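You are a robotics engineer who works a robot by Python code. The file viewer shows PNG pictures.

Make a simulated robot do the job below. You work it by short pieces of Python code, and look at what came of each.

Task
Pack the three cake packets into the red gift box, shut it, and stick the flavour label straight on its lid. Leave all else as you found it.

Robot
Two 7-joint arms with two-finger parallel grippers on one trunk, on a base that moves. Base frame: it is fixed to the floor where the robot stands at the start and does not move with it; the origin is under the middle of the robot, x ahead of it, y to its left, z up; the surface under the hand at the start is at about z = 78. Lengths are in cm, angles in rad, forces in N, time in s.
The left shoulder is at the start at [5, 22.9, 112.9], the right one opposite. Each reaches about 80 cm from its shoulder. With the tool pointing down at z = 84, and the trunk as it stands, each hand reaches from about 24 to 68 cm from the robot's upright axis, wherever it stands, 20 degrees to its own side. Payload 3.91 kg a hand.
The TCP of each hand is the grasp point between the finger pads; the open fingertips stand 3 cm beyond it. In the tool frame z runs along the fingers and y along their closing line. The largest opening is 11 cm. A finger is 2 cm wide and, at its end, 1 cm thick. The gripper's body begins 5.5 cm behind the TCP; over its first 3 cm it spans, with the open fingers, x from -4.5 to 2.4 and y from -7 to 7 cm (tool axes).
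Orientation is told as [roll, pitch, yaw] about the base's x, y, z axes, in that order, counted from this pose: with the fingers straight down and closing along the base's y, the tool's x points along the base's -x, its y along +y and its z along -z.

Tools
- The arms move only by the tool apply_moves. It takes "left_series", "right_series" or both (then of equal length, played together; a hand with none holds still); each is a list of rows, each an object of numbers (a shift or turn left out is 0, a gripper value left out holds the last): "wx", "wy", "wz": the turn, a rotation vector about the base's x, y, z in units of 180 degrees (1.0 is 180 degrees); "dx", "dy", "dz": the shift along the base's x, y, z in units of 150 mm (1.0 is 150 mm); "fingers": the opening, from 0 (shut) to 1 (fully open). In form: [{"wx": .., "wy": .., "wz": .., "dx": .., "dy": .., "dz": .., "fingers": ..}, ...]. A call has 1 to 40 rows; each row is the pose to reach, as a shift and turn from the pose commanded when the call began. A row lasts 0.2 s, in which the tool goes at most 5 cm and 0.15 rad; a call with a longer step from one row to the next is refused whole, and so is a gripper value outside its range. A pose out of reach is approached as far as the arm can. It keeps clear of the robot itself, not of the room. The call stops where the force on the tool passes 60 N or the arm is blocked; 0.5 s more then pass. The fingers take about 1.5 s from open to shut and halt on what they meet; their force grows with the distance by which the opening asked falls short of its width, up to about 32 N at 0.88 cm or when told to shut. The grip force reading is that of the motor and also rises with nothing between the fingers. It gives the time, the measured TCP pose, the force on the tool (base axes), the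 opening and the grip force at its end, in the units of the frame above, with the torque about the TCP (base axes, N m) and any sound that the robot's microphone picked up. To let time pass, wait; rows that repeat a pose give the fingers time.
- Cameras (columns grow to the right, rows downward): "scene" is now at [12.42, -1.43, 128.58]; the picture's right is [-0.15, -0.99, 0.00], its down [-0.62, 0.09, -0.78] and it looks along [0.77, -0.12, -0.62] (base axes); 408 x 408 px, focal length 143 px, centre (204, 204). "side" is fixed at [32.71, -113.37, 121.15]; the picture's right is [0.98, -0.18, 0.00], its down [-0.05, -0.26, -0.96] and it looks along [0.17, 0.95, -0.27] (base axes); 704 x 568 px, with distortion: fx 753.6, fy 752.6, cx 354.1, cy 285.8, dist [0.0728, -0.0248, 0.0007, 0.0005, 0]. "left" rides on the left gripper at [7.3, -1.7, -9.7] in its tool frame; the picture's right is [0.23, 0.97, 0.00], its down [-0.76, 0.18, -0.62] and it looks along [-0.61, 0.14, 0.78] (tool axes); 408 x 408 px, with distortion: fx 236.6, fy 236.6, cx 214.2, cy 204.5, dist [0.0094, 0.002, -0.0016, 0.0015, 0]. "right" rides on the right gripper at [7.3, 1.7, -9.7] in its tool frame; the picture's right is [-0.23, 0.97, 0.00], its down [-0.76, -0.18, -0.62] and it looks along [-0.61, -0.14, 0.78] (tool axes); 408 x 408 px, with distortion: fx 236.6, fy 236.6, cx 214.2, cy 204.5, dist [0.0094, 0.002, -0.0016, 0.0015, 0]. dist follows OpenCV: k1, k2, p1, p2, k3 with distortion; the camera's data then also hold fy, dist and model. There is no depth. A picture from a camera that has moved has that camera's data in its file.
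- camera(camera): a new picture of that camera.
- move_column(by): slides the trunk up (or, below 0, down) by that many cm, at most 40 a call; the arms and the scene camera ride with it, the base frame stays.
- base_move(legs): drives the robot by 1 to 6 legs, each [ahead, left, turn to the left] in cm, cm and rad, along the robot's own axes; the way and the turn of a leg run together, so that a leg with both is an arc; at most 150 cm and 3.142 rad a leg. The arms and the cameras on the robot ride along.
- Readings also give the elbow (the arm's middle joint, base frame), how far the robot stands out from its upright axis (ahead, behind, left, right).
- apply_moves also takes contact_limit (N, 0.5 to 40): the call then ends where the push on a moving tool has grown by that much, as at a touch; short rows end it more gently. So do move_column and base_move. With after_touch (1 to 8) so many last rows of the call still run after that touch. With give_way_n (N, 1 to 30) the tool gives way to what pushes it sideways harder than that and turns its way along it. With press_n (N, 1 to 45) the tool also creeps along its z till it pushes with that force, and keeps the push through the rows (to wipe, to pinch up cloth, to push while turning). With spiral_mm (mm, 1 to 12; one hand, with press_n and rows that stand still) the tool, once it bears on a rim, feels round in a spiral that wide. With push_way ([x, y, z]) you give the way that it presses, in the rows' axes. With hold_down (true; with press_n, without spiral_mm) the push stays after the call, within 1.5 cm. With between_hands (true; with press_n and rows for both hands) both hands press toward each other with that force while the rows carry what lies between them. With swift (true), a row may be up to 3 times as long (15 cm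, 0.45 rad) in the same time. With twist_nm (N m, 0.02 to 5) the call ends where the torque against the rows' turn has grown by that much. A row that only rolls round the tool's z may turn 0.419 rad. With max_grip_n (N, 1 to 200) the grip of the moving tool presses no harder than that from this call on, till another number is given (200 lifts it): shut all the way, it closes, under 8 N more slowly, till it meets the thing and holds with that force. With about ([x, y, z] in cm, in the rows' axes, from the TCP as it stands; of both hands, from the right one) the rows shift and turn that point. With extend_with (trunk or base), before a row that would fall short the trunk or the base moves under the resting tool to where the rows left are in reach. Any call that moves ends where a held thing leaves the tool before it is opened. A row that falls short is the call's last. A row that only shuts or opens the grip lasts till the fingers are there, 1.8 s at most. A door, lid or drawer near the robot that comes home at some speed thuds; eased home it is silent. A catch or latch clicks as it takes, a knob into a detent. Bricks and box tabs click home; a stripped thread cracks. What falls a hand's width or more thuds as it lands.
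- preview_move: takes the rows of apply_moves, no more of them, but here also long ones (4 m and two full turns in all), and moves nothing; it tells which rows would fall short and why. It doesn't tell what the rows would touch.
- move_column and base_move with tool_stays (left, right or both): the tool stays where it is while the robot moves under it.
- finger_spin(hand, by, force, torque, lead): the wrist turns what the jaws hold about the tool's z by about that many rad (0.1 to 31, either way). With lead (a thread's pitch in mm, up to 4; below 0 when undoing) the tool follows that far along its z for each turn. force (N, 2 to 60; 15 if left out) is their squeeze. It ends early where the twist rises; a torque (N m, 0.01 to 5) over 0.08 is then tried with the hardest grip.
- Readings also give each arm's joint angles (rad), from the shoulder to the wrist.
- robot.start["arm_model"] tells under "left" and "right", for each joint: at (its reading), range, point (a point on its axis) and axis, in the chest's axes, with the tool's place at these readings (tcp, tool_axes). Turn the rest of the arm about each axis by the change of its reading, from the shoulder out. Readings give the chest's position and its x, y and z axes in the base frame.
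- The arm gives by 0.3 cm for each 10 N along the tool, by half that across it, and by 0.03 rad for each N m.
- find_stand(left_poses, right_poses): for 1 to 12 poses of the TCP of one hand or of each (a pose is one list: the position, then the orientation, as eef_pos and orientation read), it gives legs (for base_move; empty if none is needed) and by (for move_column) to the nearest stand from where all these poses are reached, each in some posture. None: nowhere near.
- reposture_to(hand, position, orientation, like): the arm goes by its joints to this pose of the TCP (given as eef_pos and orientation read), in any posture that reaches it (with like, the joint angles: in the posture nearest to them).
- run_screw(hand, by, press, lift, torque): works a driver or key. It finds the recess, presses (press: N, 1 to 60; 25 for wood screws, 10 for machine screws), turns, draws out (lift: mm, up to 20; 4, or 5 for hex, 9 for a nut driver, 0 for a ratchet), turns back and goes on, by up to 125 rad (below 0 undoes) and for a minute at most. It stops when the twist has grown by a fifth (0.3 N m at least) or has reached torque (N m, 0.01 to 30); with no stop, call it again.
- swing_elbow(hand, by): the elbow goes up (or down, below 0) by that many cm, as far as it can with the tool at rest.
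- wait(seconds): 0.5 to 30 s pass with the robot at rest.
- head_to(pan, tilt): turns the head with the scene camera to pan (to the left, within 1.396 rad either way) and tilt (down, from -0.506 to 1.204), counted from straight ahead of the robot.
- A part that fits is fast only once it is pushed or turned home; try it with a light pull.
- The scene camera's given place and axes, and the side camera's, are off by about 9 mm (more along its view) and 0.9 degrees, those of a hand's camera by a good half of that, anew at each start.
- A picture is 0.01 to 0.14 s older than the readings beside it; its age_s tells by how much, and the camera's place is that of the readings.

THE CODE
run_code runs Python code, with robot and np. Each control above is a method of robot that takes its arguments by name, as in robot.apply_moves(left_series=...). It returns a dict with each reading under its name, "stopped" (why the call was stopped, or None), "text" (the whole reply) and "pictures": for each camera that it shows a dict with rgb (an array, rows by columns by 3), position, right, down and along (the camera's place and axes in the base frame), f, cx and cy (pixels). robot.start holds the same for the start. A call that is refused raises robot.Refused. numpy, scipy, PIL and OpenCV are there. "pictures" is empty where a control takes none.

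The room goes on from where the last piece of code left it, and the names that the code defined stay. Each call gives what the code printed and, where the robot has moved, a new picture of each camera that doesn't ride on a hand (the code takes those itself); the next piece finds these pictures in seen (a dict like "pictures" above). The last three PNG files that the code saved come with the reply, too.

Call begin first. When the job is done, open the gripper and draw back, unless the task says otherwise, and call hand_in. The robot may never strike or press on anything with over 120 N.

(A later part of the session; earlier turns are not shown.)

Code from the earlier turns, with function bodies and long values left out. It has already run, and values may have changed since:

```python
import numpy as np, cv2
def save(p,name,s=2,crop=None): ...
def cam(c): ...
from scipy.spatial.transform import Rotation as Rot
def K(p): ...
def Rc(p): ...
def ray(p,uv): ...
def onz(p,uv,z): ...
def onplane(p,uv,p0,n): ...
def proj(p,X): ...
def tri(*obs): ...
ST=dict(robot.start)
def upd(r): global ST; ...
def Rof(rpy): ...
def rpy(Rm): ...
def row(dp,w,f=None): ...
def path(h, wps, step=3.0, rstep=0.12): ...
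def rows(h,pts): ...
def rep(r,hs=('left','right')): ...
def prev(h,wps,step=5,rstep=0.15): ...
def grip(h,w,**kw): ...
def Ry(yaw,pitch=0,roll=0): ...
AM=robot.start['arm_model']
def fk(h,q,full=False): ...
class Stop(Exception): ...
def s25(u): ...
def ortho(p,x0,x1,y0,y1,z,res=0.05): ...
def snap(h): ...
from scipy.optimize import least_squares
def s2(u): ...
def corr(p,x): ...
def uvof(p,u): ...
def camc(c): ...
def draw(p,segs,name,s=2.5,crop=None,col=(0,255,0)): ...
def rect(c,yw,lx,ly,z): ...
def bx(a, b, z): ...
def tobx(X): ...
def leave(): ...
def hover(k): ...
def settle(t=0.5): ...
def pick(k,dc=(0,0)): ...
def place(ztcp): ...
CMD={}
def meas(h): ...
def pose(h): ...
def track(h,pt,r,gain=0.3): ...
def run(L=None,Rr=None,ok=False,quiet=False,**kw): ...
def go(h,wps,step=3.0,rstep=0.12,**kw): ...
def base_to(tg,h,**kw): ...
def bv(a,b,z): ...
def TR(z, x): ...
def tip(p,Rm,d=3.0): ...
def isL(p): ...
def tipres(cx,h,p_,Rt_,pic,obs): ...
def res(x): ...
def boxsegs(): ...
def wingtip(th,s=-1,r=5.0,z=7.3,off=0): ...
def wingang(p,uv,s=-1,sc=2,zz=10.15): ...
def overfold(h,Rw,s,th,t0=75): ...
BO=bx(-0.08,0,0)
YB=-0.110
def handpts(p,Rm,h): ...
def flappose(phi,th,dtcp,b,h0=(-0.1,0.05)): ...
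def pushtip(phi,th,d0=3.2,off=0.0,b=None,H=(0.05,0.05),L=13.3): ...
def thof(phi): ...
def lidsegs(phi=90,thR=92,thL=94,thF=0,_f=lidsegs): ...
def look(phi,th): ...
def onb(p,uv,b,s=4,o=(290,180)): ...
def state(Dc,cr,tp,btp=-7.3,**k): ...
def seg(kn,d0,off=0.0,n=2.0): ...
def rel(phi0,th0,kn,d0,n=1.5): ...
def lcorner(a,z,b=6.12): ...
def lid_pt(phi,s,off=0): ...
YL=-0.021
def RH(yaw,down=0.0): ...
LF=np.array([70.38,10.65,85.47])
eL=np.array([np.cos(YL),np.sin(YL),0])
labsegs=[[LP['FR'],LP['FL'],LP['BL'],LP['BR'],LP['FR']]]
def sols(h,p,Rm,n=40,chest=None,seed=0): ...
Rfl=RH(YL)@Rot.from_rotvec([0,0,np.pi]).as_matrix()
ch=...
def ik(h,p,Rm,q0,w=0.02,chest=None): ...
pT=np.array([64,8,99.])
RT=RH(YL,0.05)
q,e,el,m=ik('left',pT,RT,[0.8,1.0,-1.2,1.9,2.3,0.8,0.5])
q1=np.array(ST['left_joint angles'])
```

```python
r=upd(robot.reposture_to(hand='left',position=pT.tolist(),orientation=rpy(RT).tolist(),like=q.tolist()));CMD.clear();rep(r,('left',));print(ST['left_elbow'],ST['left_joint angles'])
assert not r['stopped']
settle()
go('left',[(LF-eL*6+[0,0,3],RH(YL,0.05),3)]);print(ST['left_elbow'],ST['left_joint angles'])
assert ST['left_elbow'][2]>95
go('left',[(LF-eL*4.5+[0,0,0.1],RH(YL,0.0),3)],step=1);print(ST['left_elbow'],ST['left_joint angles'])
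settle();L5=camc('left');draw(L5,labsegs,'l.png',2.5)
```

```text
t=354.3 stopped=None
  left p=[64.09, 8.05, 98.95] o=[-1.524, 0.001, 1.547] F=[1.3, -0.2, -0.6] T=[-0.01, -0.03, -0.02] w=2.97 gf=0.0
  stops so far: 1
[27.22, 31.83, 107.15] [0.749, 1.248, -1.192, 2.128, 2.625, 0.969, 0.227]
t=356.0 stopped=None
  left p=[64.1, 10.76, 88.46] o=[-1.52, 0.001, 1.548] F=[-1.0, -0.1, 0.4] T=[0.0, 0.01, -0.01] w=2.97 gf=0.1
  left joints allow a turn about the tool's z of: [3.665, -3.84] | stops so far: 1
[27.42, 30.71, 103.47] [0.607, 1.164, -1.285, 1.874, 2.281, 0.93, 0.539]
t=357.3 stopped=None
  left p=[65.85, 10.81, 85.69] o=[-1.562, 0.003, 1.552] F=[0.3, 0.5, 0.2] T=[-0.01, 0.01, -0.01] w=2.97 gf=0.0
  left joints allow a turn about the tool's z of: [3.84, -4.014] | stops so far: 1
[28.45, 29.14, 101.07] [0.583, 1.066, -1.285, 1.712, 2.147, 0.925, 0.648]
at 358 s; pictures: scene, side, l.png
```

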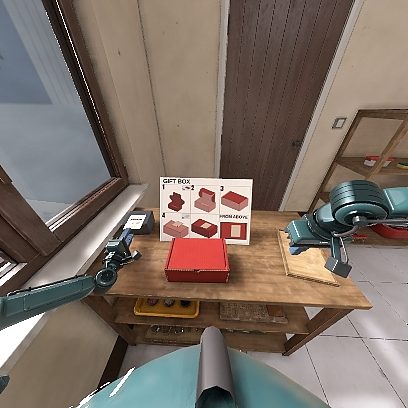

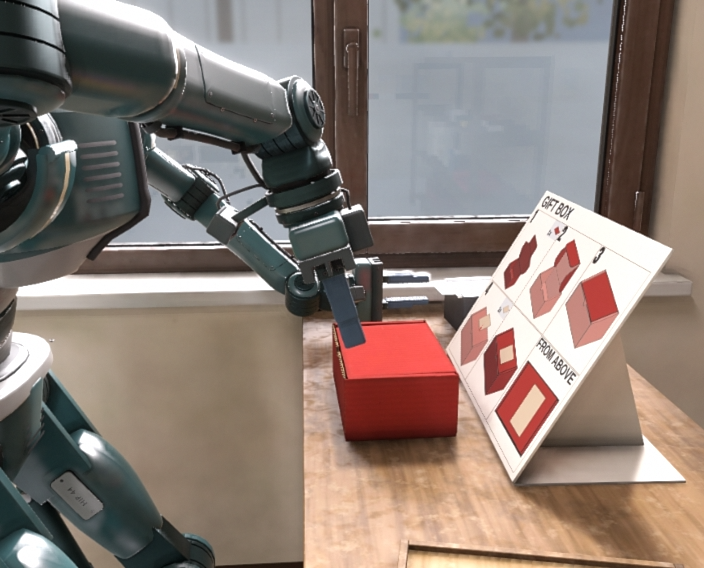

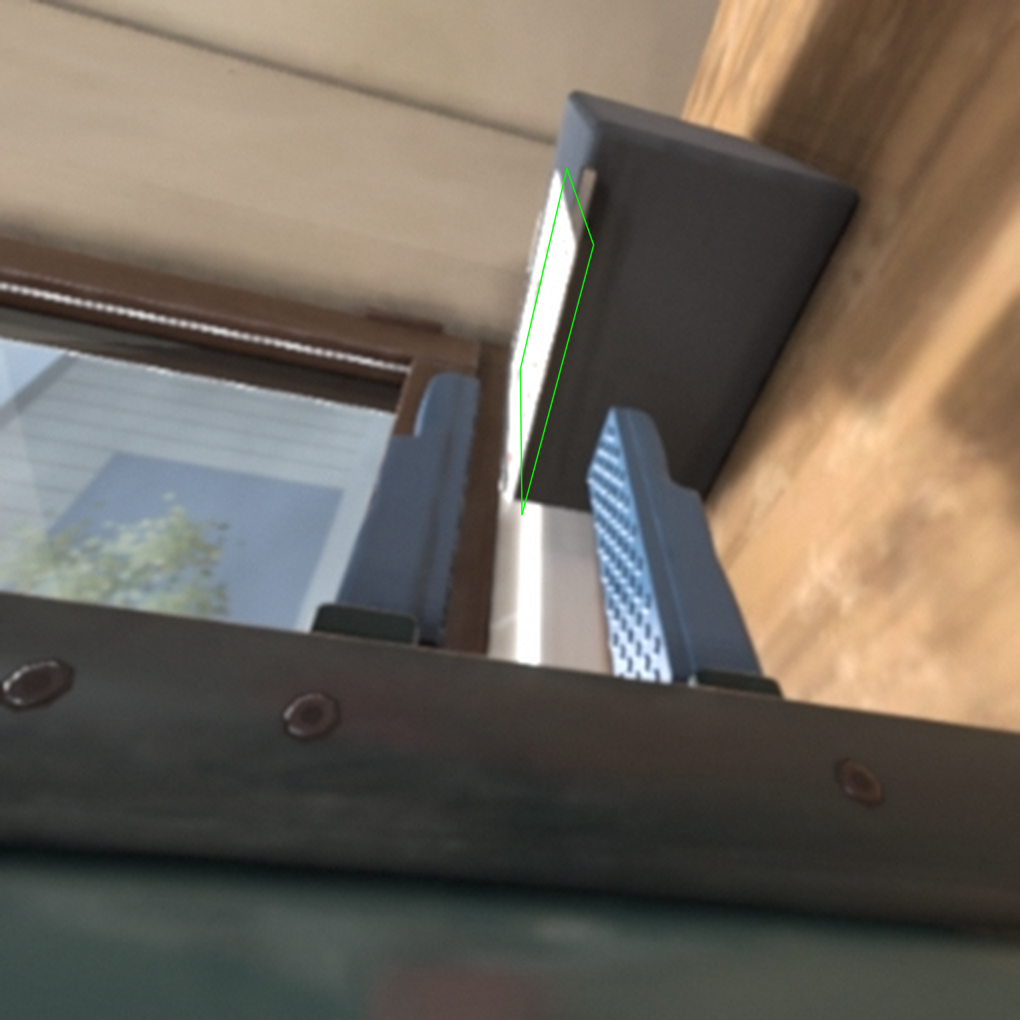

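```python
def fingsegs(h):
    p,Rm=meas(h);w=ST[h+'_grip_width']/2
    return [[p+Rm@np.array([x,s*w,z]) for x,z in[(1,-3),(1,3),(-1,3),(-1,-3)]] for s in(1,-1)]
go('left',[(LF-eL*1.35+[0,0,0.25],RH(YL,0.0),1.6)],step=0.5,contact_limit=3)
settle();L5=camc('left');draw(L5,labsegs+fingsegs('left'),'l.png',5,(130,40,300,260))
save(camc('side'),'d.png',6,(380,250,490,340))
print(meas('left'))
```

```text
t=359.6 stopped=None
  left p=[69.0, 10.73, 85.68] o=[-1.571, 0.005, 1.549] F=[-0.7, -0.2, 0.8] T=[-0.02, 0.01, 0.04] w=1.62 gf=0.0
  left joints allow a turn about the tool's z of: [3.84, -4.014] | stops so far: 1
(array([69.01, 10.78, 85.69]), array([[-0.022,  0.   ,  1.   ],
       [-1.   , -0.003, -0.022],
       [ 0.003, -1.   ,  0.   ]]))
at 360 s; pictures: scene, side, l.png, d.png
```

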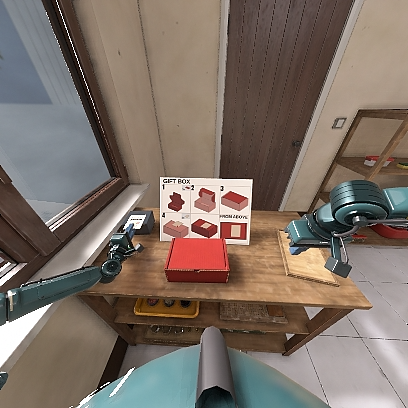

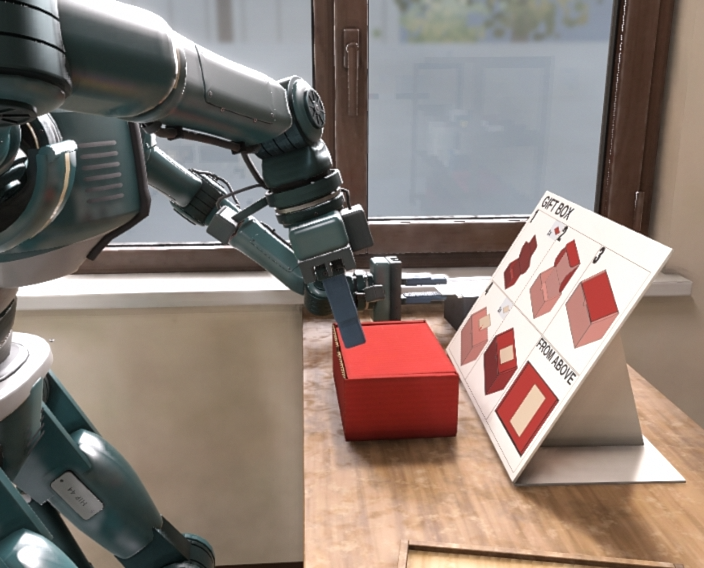

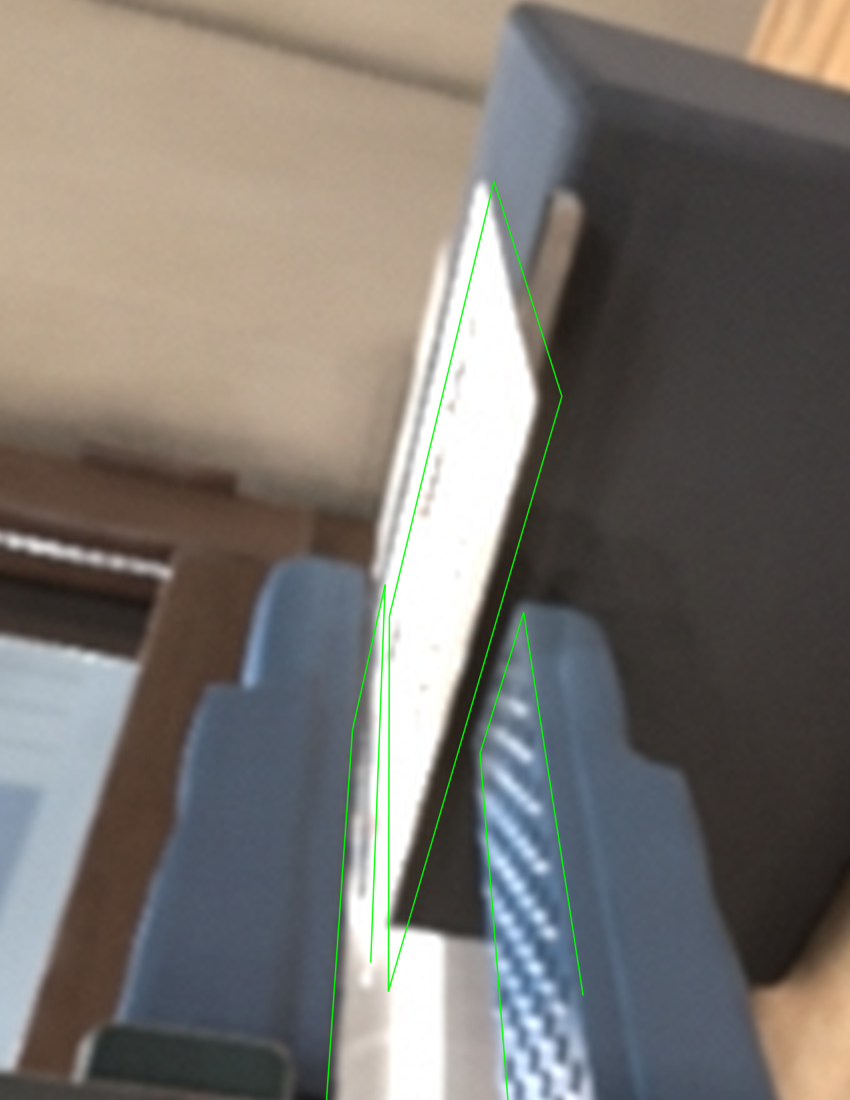

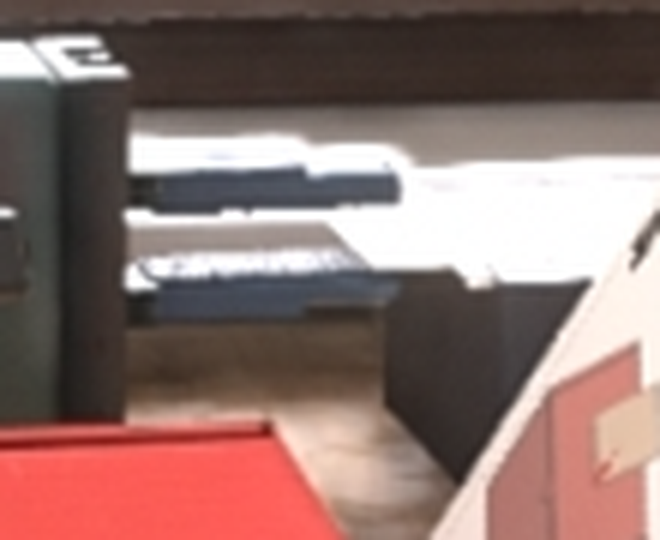

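```python
p,Rm=pose('left')
go('left',[(p+[0,0,-0.06],)],quiet=True)
grip('left',0,max_grip_n=25);r=settle(1);rep(r,('left',))
L6=camc('left');pG,RG=meas('left')
go('left',[(p+[0,0,0.6],)],step=0.1,contact_limit=5,ok=True)
r=settle(1);rep(r,('left',))
L7=camc('left')
save(np.hstack([L6['rgb'][20:260,130:330],L7['rgb'][20:260,130:330]]),'l.png',3.5)
save(camc('side'),'d.png',6,(380,250,490,340))
```

```text
t=361.5 stopped=None
  left p=[68.99, 10.78, 85.6] o=[-1.57, 0.002, 1.552] F=[0.7, -0.6, 0.4] T=[0.01, 0.0, 0.01] w=0.0 gf=10.9
  left joints allow a turn about the tool's z of: [3.84, -4.014] | stops so far: 1
t=362.5 stopped=None
  left p=[68.97, 10.79, 85.59] o=[-1.57, 0.002, 1.552] F=[0.3, -0.5, 0.6] T=[0.03, 0.01, 0.0] w=0.0 gf=11.7
  stops so far: 1
t=364.3 stopped=None
  left p=[68.99, 10.51, 86.28] o=[-1.572, 0.003, 1.55] F=[-0.7, 0.5, 0.1] T=[-0.03, -0.02, -0.02] w=0.0 gf=10.4
  left joints allow a turn about the tool's z of: [3.84, -4.014] | stops so far: 1
t=365.3 stopped=None
  left p=[68.98, 10.5, 86.26] o=[-1.572, 0.003, 1.55] F=[-0.1, -0.1, 0.0] T=[-0.01, -0.02, -0.04] w=0.0 gf=10.8
  stops so far: 1
at 365 s; pictures: scene, side, l.png, d.png
```

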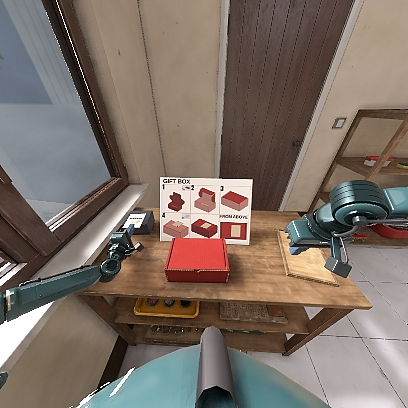

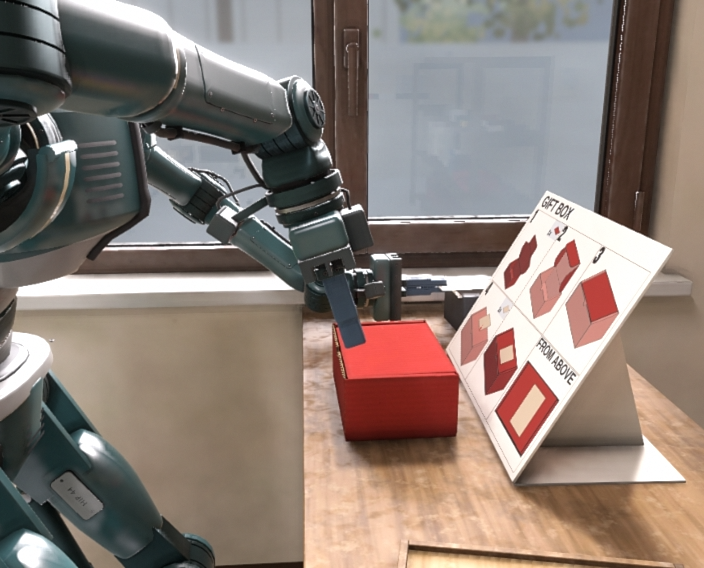

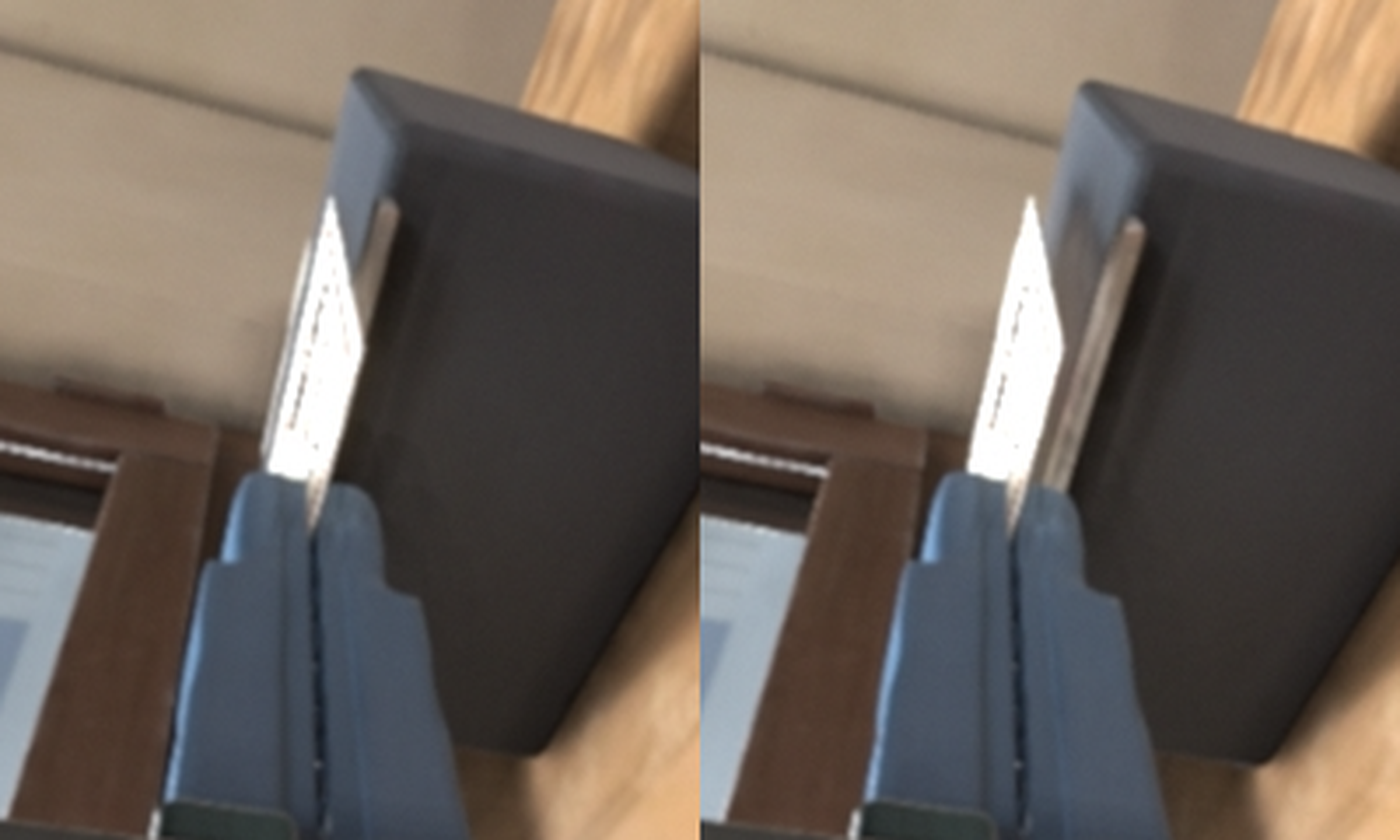

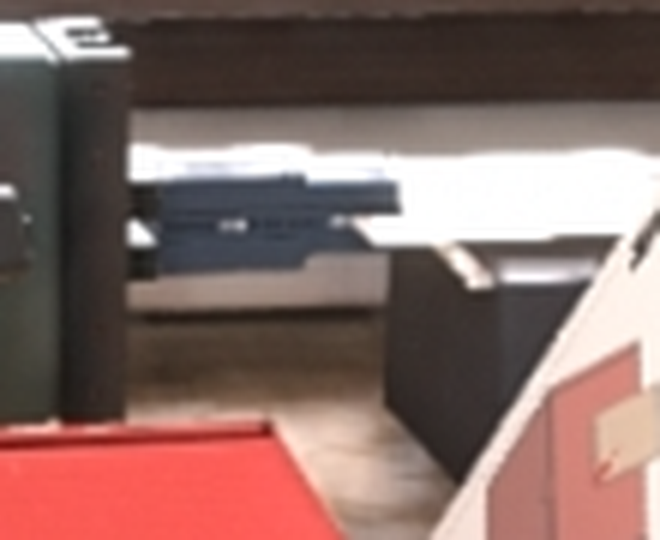

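```python
p,Rm=pose('left')
go('left',[(p+[-1,0,3],),(p+[-3,-1,8],)],step=1.5,quiet=True)
go('right',[(bx(10,-26,16),Ry(YB,-0.3),0)],quiet=True)
base_to(bx(63,-4,0),YB)
settle()
wp=[(bx(13,18,8),RH(YB,0.05)),(bx(13.3,-2,6),RH(YB,0.1))]
prev('left',wp+[(bx(13.3,-2,2.2),RH(YB,0.2))])
go('left',wp,step=2);settle();print(ST['left_elbow'],ST['left_joint angles'])
save(camc('left'),'l.png',2)
```

```text
t=369.4 stopped=None
  left p=[56.22, 10.94, 94.34] o=[-1.571, 0.002, 1.55] F=[-0.7, -0.3, -0.1] T=[-0.02, 0.03, -0.01] w=0.0 gf=11.0
  right p=[38.98, -43.23, 102.3] o=[0.0, -0.3, -0.116] F=[0.9, -0.3, 0.2] T=[0.01, -0.02, -0.01] w=0.0 gf=18.4
  stops so far: 1
[-1.1, -17.15, -0.108] [57.2, 29.5, 57.6, 53.7] [18.37, 32.18, 104.92] [15.11, -65.76, 125.75]
every row is in reach
t=374.0 stopped=None
  left p=[48.0, -20.41, 92.43] o=[-1.473, 0.001, 1.463] F=[-0.2, 0.0, 0.3] T=[-0.01, -0.01, 0.01] w=0.0 gf=11.2
  left joints allow a turn about the tool's z of: [3.316, -2.967] | stops so far: 1
[26.47, 11.52, 92.35] [0.705, 0.337, -1.381, 1.887, 2.443, 1.436, -0.119]
at 374 s; pictures: scene, side, l.png
```

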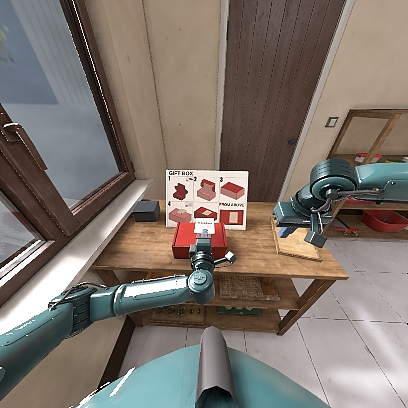

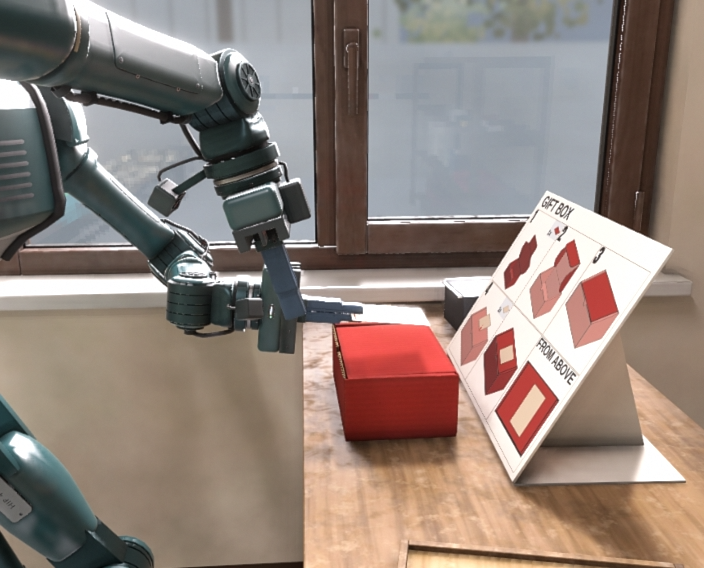

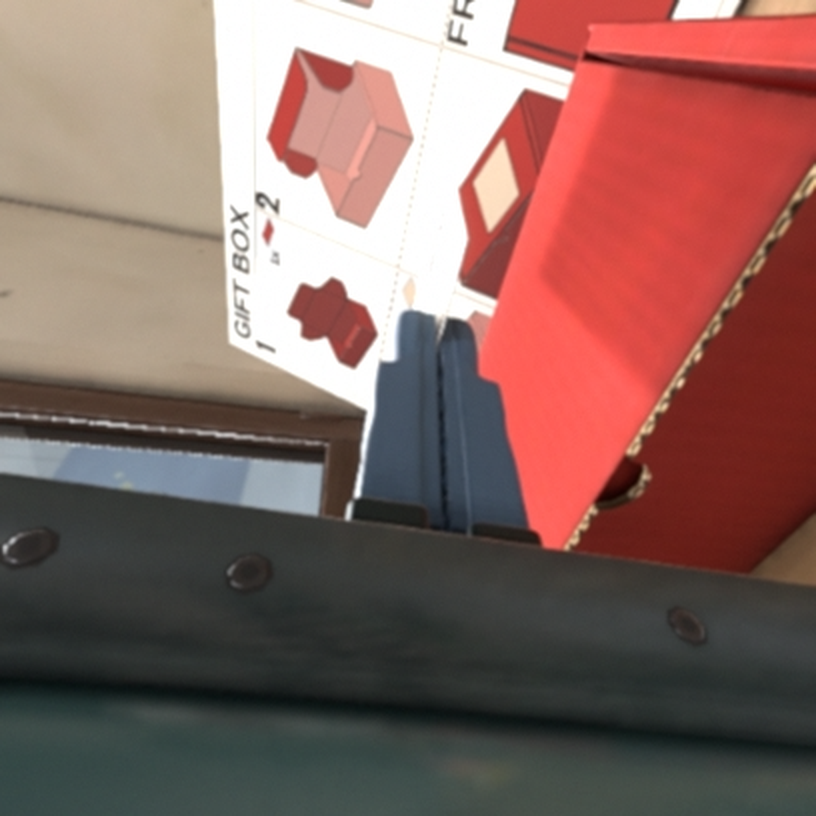

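```python
go('left',[(bx(13.3,-2,3.6),RH(YB,0.17))],step=1,quiet=True)
go('right',[(bx(14,-16,18),Ry(YB,-0.1),11),(bx(7.5,-5,15),Ry(YB+0.05,-0.03),11)]);settle()
print(ST['right_elbow'],ST['right_joint angles'])
T1=camc('right');draw(T1,boxsegs()[:1],'r.png',3.5,(60,0,400,260))
Dc=camc('side');save(Dc,'d.png',6,(310,280,470,445))
```

```text
t=377.7 stopped=None
  right p=[53.48, -23.93, 101.02] o=[0.0, -0.029, -0.056] F=[0.5, -0.7, 0.0] T=[0.01, -0.01, -0.02] w=10.99 gf=0.0
  right joints allow a turn about the tool's z of: [5.411, -0.698] | stops so far: 1
[30.73, -44.01, 123.08] [1.857, 0.08, -1.915, 1.065, -1.187, 1.422, -2.285]
at 378 s; pictures: scene, side, r.png, d.png
```

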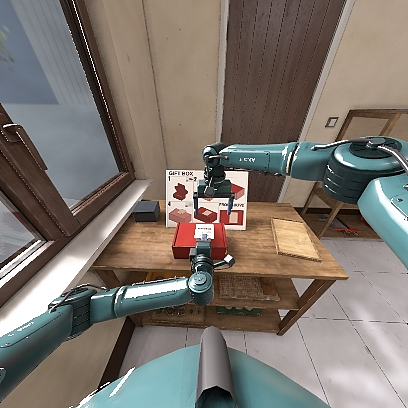

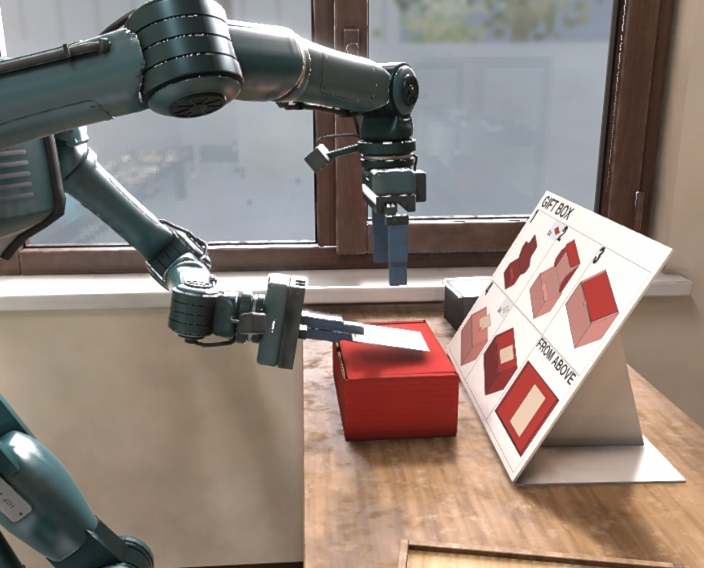

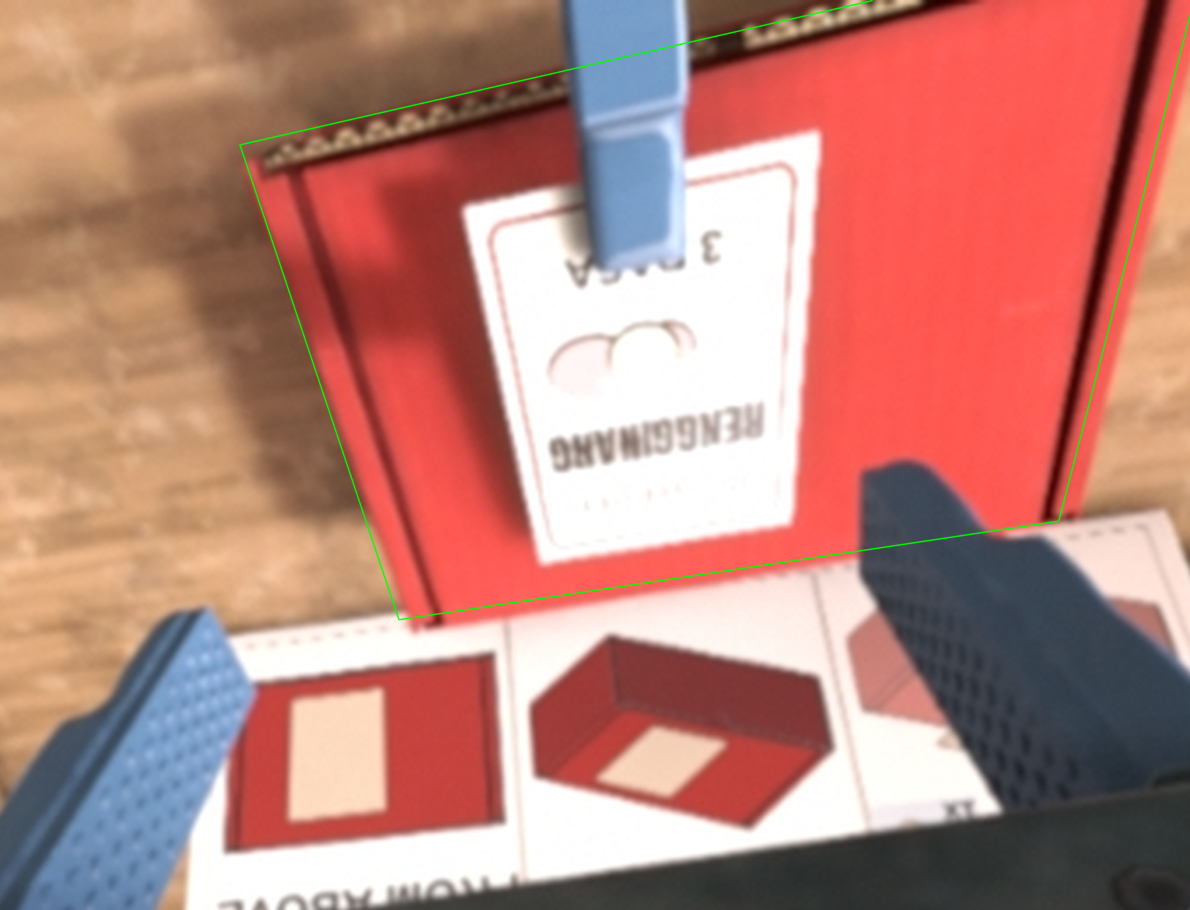

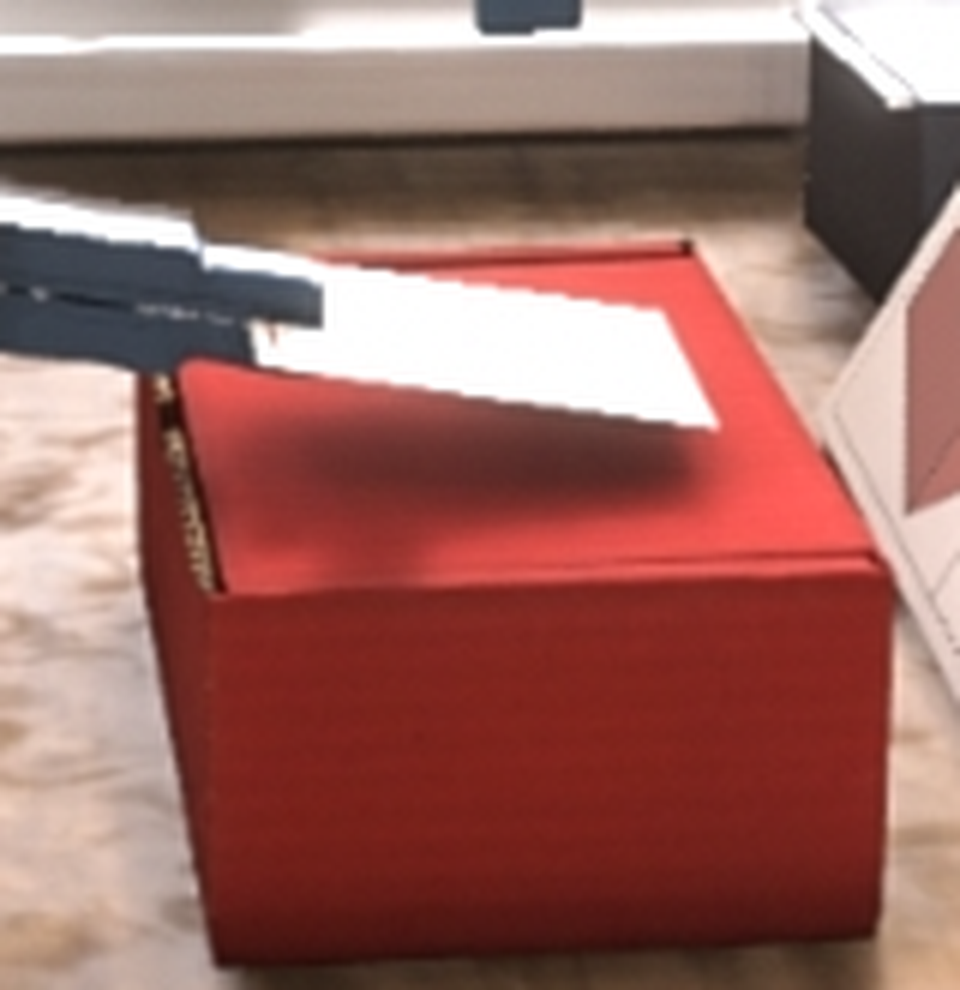

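```python
def u35(u,o=(60,0),s=3.5): return (o[0]+(u[0]+0.5)/s-0.5,o[1]+(u[1]+0.5)/s-0.5)
zt=BO[2]
cs={k:onz(T1,u35(u),zt) for k,u in dict(FR=(249,157),BR=(411,632),BL=(1080,519),l1=(302,176),l2=(441,624),l3=(1147,0),l4=(1046,517),f1=(915,-3)).items()}
for k,v in cs.items(): print(k,tobx(v).round(2))
def ang(p,q): d=q-p;return np.arctan2(d[1],d[0])
print('yaw',ang(cs['FR'],cs['BR']),ang(cs['l1'],cs['l2']),ang(cs['l3'],cs['l4']),ang(cs['BR'],cs['BL'])-np.pi/2,ang(cs['FR'],cs['f1'])-np.pi/2)
pl,Rl=meas('left')
lab={k:onplane(T1,u35(u),pl,Rl[:,1]) for k,u in dict(FR=(463,207),FL=(821,130),BL=(791,524),BR=(541,564)).items()}
for k,v in lab.items(): print(k,tobx(v).round(2),(Rl.T@(v-pl)).round(2))
print('label yaw',ang(lab['FR'],lab['BR']),ang(lab['FL'],lab['BL']),ang(lab['FR'],lab['FL'])-np.pi/2,ang(lab['BR'],lab['BL'])-np.pi/2, np.arctan2(Rl[1,2],Rl[0,2]))
o6=dict(s=6,o=(310,280))
for k,u,ut in[('BR',(719,430),(541,564)),('BL',(663,311),(791,524)),('FR',(257,362),(463,207))]:
    X,e=tri((Dc,u35(u,(310,280),6)),(T1,u35(ut)));print(k,tobx(X),e)
X,e=tri((Dc,u35((892,568),(310,280),6)),(T1,u35((411,632))));print('boxBR',tobx(X),e)
X,e=tri((Dc,u35((207,595),(310,280),6)),(T1,u35((249,157))));print('boxFR',tobx(X),e)
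X,e=tri((Dc,u35((692,240),(310,280),6)),(T1,u35((1080,519))));print('boxBL',tobx(X),e)
```

```text
FR [ 13.52 -10.74   0.  ]
BR [ -0.59 -10.58   0.  ]
BL [-0.07 11.53  0.  ]
l1 [12.94 -9.6   0.  ]
l2 [-0.44 -9.46  0.  ]
l3 [12.76  9.88  0.  ]
l4 [ 0.19 10.46  0.  ]
f1 [13.73  4.89  0.  ]
yaw -0.09877281201883895 -0.09897002107847691 -0.06411780851723464 -0.0862716765633409 -0.09642439891353116
FR [12.06 -5.48  3.25] [ 3.55 -0.    1.11]
FL [12.1   2.15  3.25] [-4.08 -0.    1.1 ]
BL [2.2  2.17 1.53] [-4.07 -0.   11.14]
BR [ 2.15 -5.45  1.53] [ 3.54  0.   11.17]
label yaw -0.10664071873784615 -0.10800950993971624 -0.10447921275432104 -0.10322578266059534 -0.10679632679489665
BR [ 2.084 -5.475  1.29 ] [0.06, 0.06]
BL [2.117 2.208 1.37 ] [0.01, 0.01]
FR [12.051 -5.499  3.07 ] [0.02, 0.02]
boxBR [ -0.571 -10.564   0.06 ] [0.01, 0.01]
boxFR [ 13.492 -10.759  -0.04 ] [0.03, 0.03]
boxBL [-0.083 11.526  0.03 ] [0.03, 0.03]
at 378 s; pictures: none, as the robot has not moved
```

```python
p,Rm=pose('left');cen=np.mean(list(lab.values()),0)
Rz=Rot.from_rotvec([0,0,0.017]).as_matrix()
pn=cen+Rz@(p-cen)+bv(-0.46,-0.03,-0.75)
go('left',[(pn,Rz@Rm)],step=0.3);settle(1)
# box frame moves to the refitted box
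c_=bx(6.7,0.32,0);YB=-0.089;BO=BO+(c_-bx(6.95,0,0));print(BO)
tgt=[bx(a,b,0.05) for a,b in[(11.95,-5.82),(11.95,1.82),(1.95,1.82),(1.95,-5.82),(11.95,-5.82)]]
def boxsegs(): return [[bx(0,10.95,0),bx(13.9,10.95,0),bx(13.9,-10.95,0),bx(0,-10.95,0),bx(0,10.95,0)]]
T2=camc('right');draw(T2,boxsegs()+[tgt],'r.png',3.5,(60,0,400,260))
Dc=camc('side');draw(Dc,boxsegs()+[tgt],'d.png',6,(310,280,470,445))
```

```text
t=379.1 stopped=None
  left p=[48.46, -20.57, 88.85] o=[-1.4, -0.001, 1.482] F=[0.7, 0.4, 0.6] T=[0.0, 0.01, 0.0] w=0.0 gf=10.7
  left joints allow a turn about the tool's z of: [3.316, -2.793] | stops so far: 1
[ 61.73  -19.411  86.1  ]
at 380 s; pictures: scene, side, r.png, d.png
```

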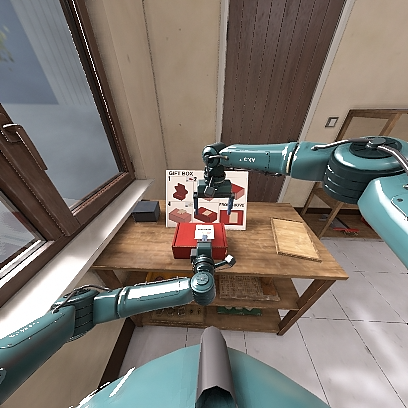

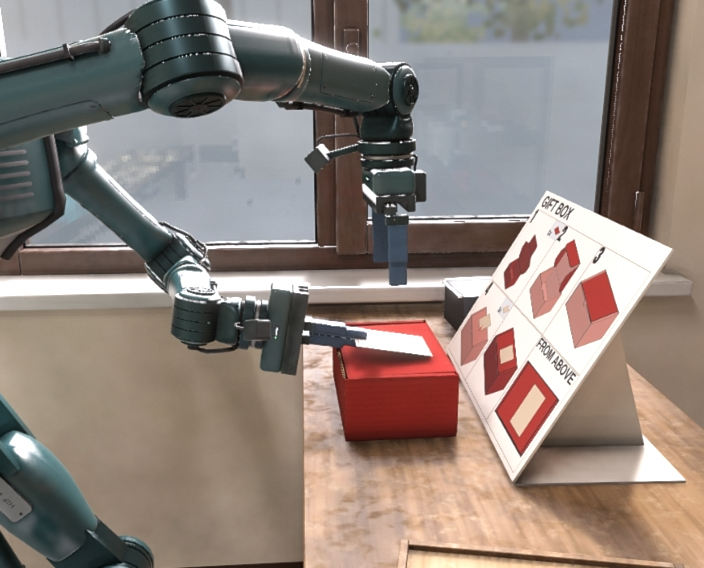

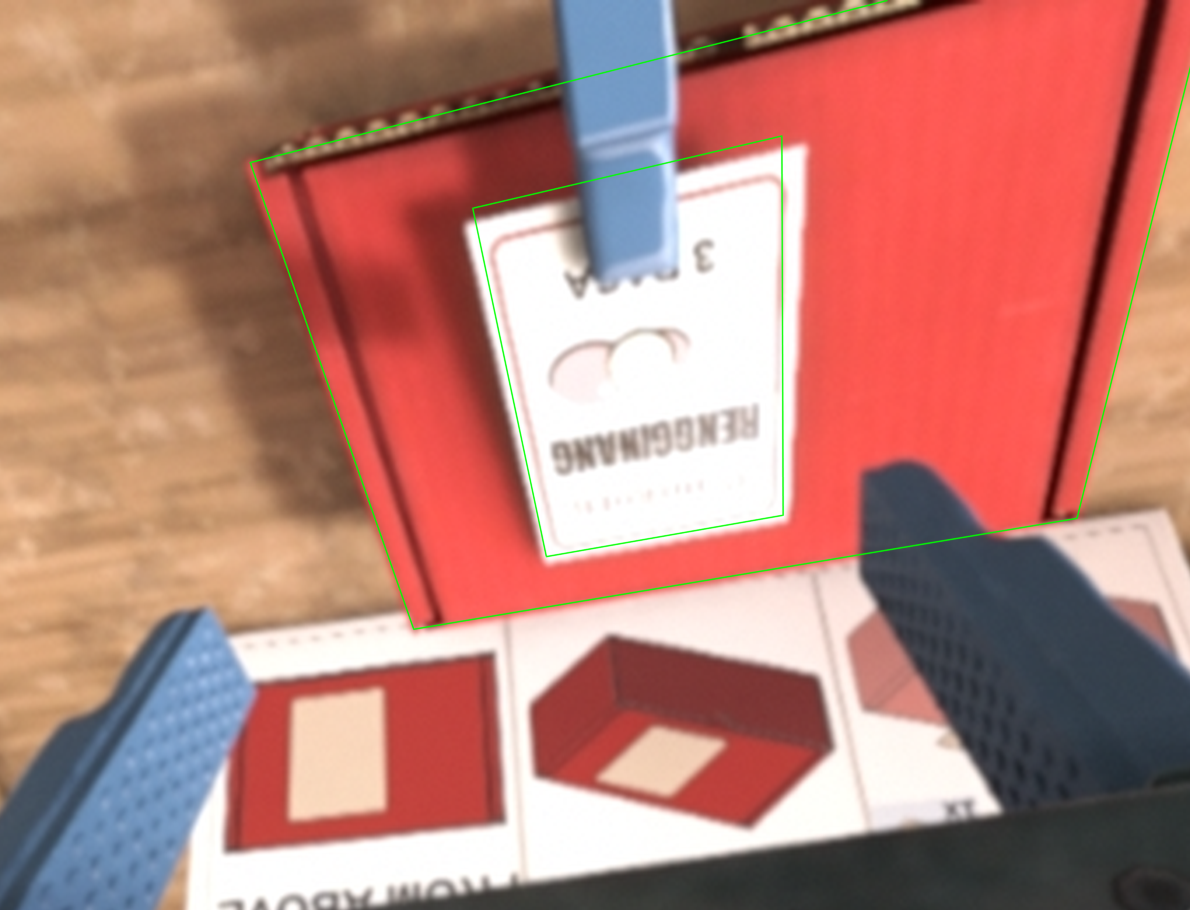

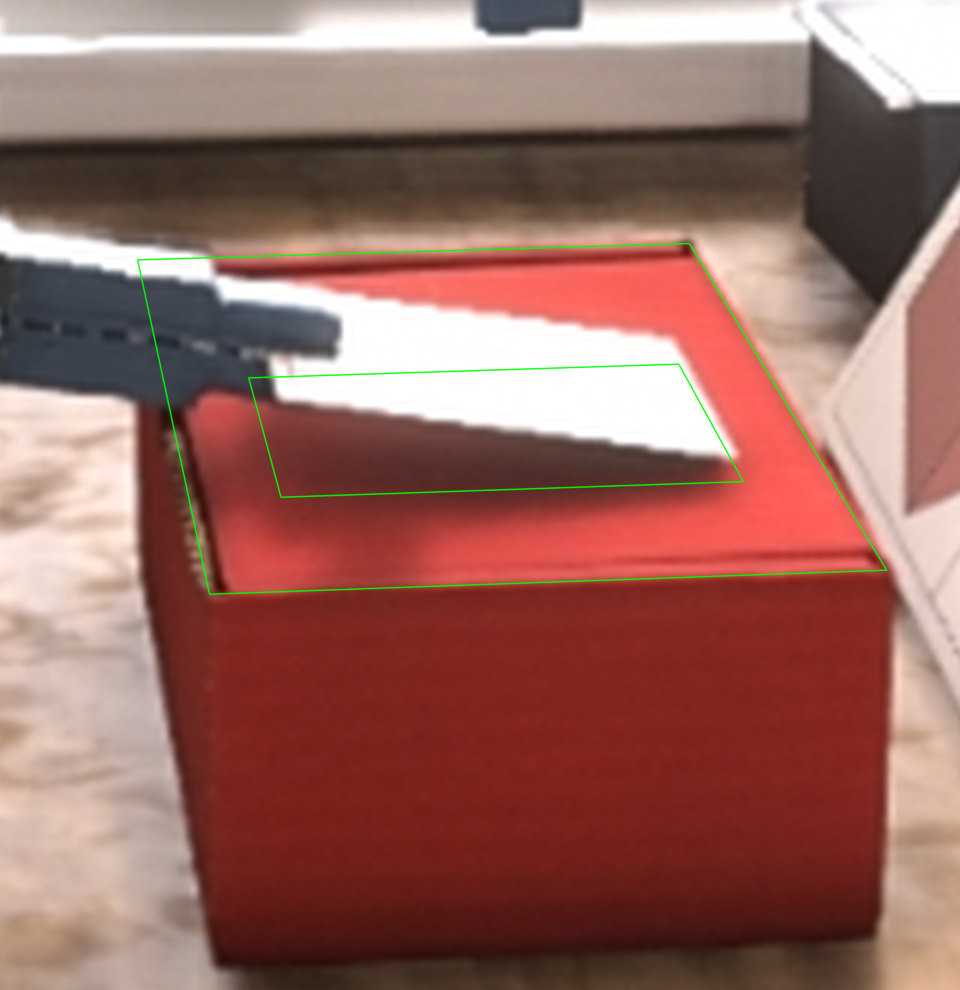

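```python
p,Rm=pose('left')
go('left',[(p+[0,0,-0.55],)],step=0.1,contact_limit=3,ok=True)
r=settle(1);rep(r,('left',))
T2=camc('right');draw(T2,boxsegs()+[tgt],'r.png',3.5,(60,0,400,260))
RQ=Ry(YB,-0.1)
wp=[tip(bx(2.6,-2,6),RQ)+(3.5,),tip(bx(2.6,-2,1.5),RQ)+(3.5,)]
prev('right',wp)
go('right',wp,step=1.5);settle();print(ST['right_elbow'],ST['right_joint angles'])
Dc=camc('side');draw(Dc,boxsegs()+[tgt],'d.png',6,(310,280,470,445))
```

```text
t=381.6 stopped=None
  left p=[48.42, -20.44, 88.41] o=[-1.4, 0.0, 1.479] F=[0.7, 0.2, -0.5] T=[0.0, 0.02, -0.04] w=0.0 gf=10.8
  left joints allow a turn about the tool's z of: [3.316, -2.793] | stops so far: 1
t=382.6 stopped=None
  left p=[48.41, -20.45, 88.42] o=[-1.4, 0.0, 1.479] F=[0.5, 0.0, -0.9] T=[-0.02, 0.01, 0.01] w=0.0 gf=10.8
  stops so far: 1
every row is in reach
t=384.8 stopped=None
  right p=[58.85, -21.13, 90.39] o=[0.001, -0.099, -0.085] F=[0.1, 0.8, -0.2] T=[0.01, 0.02, 0.01] w=7.01 gf=0.1
  right joints allow a turn about the tool's z of: [5.411, -0.524] | stops so far: 1
[32.24, -37.12, 115.29] [1.599, -0.152, -1.974, 0.641, -1.29, 1.281, -2.4]
at 386 s; pictures: scene, side, r.png, d.png
```

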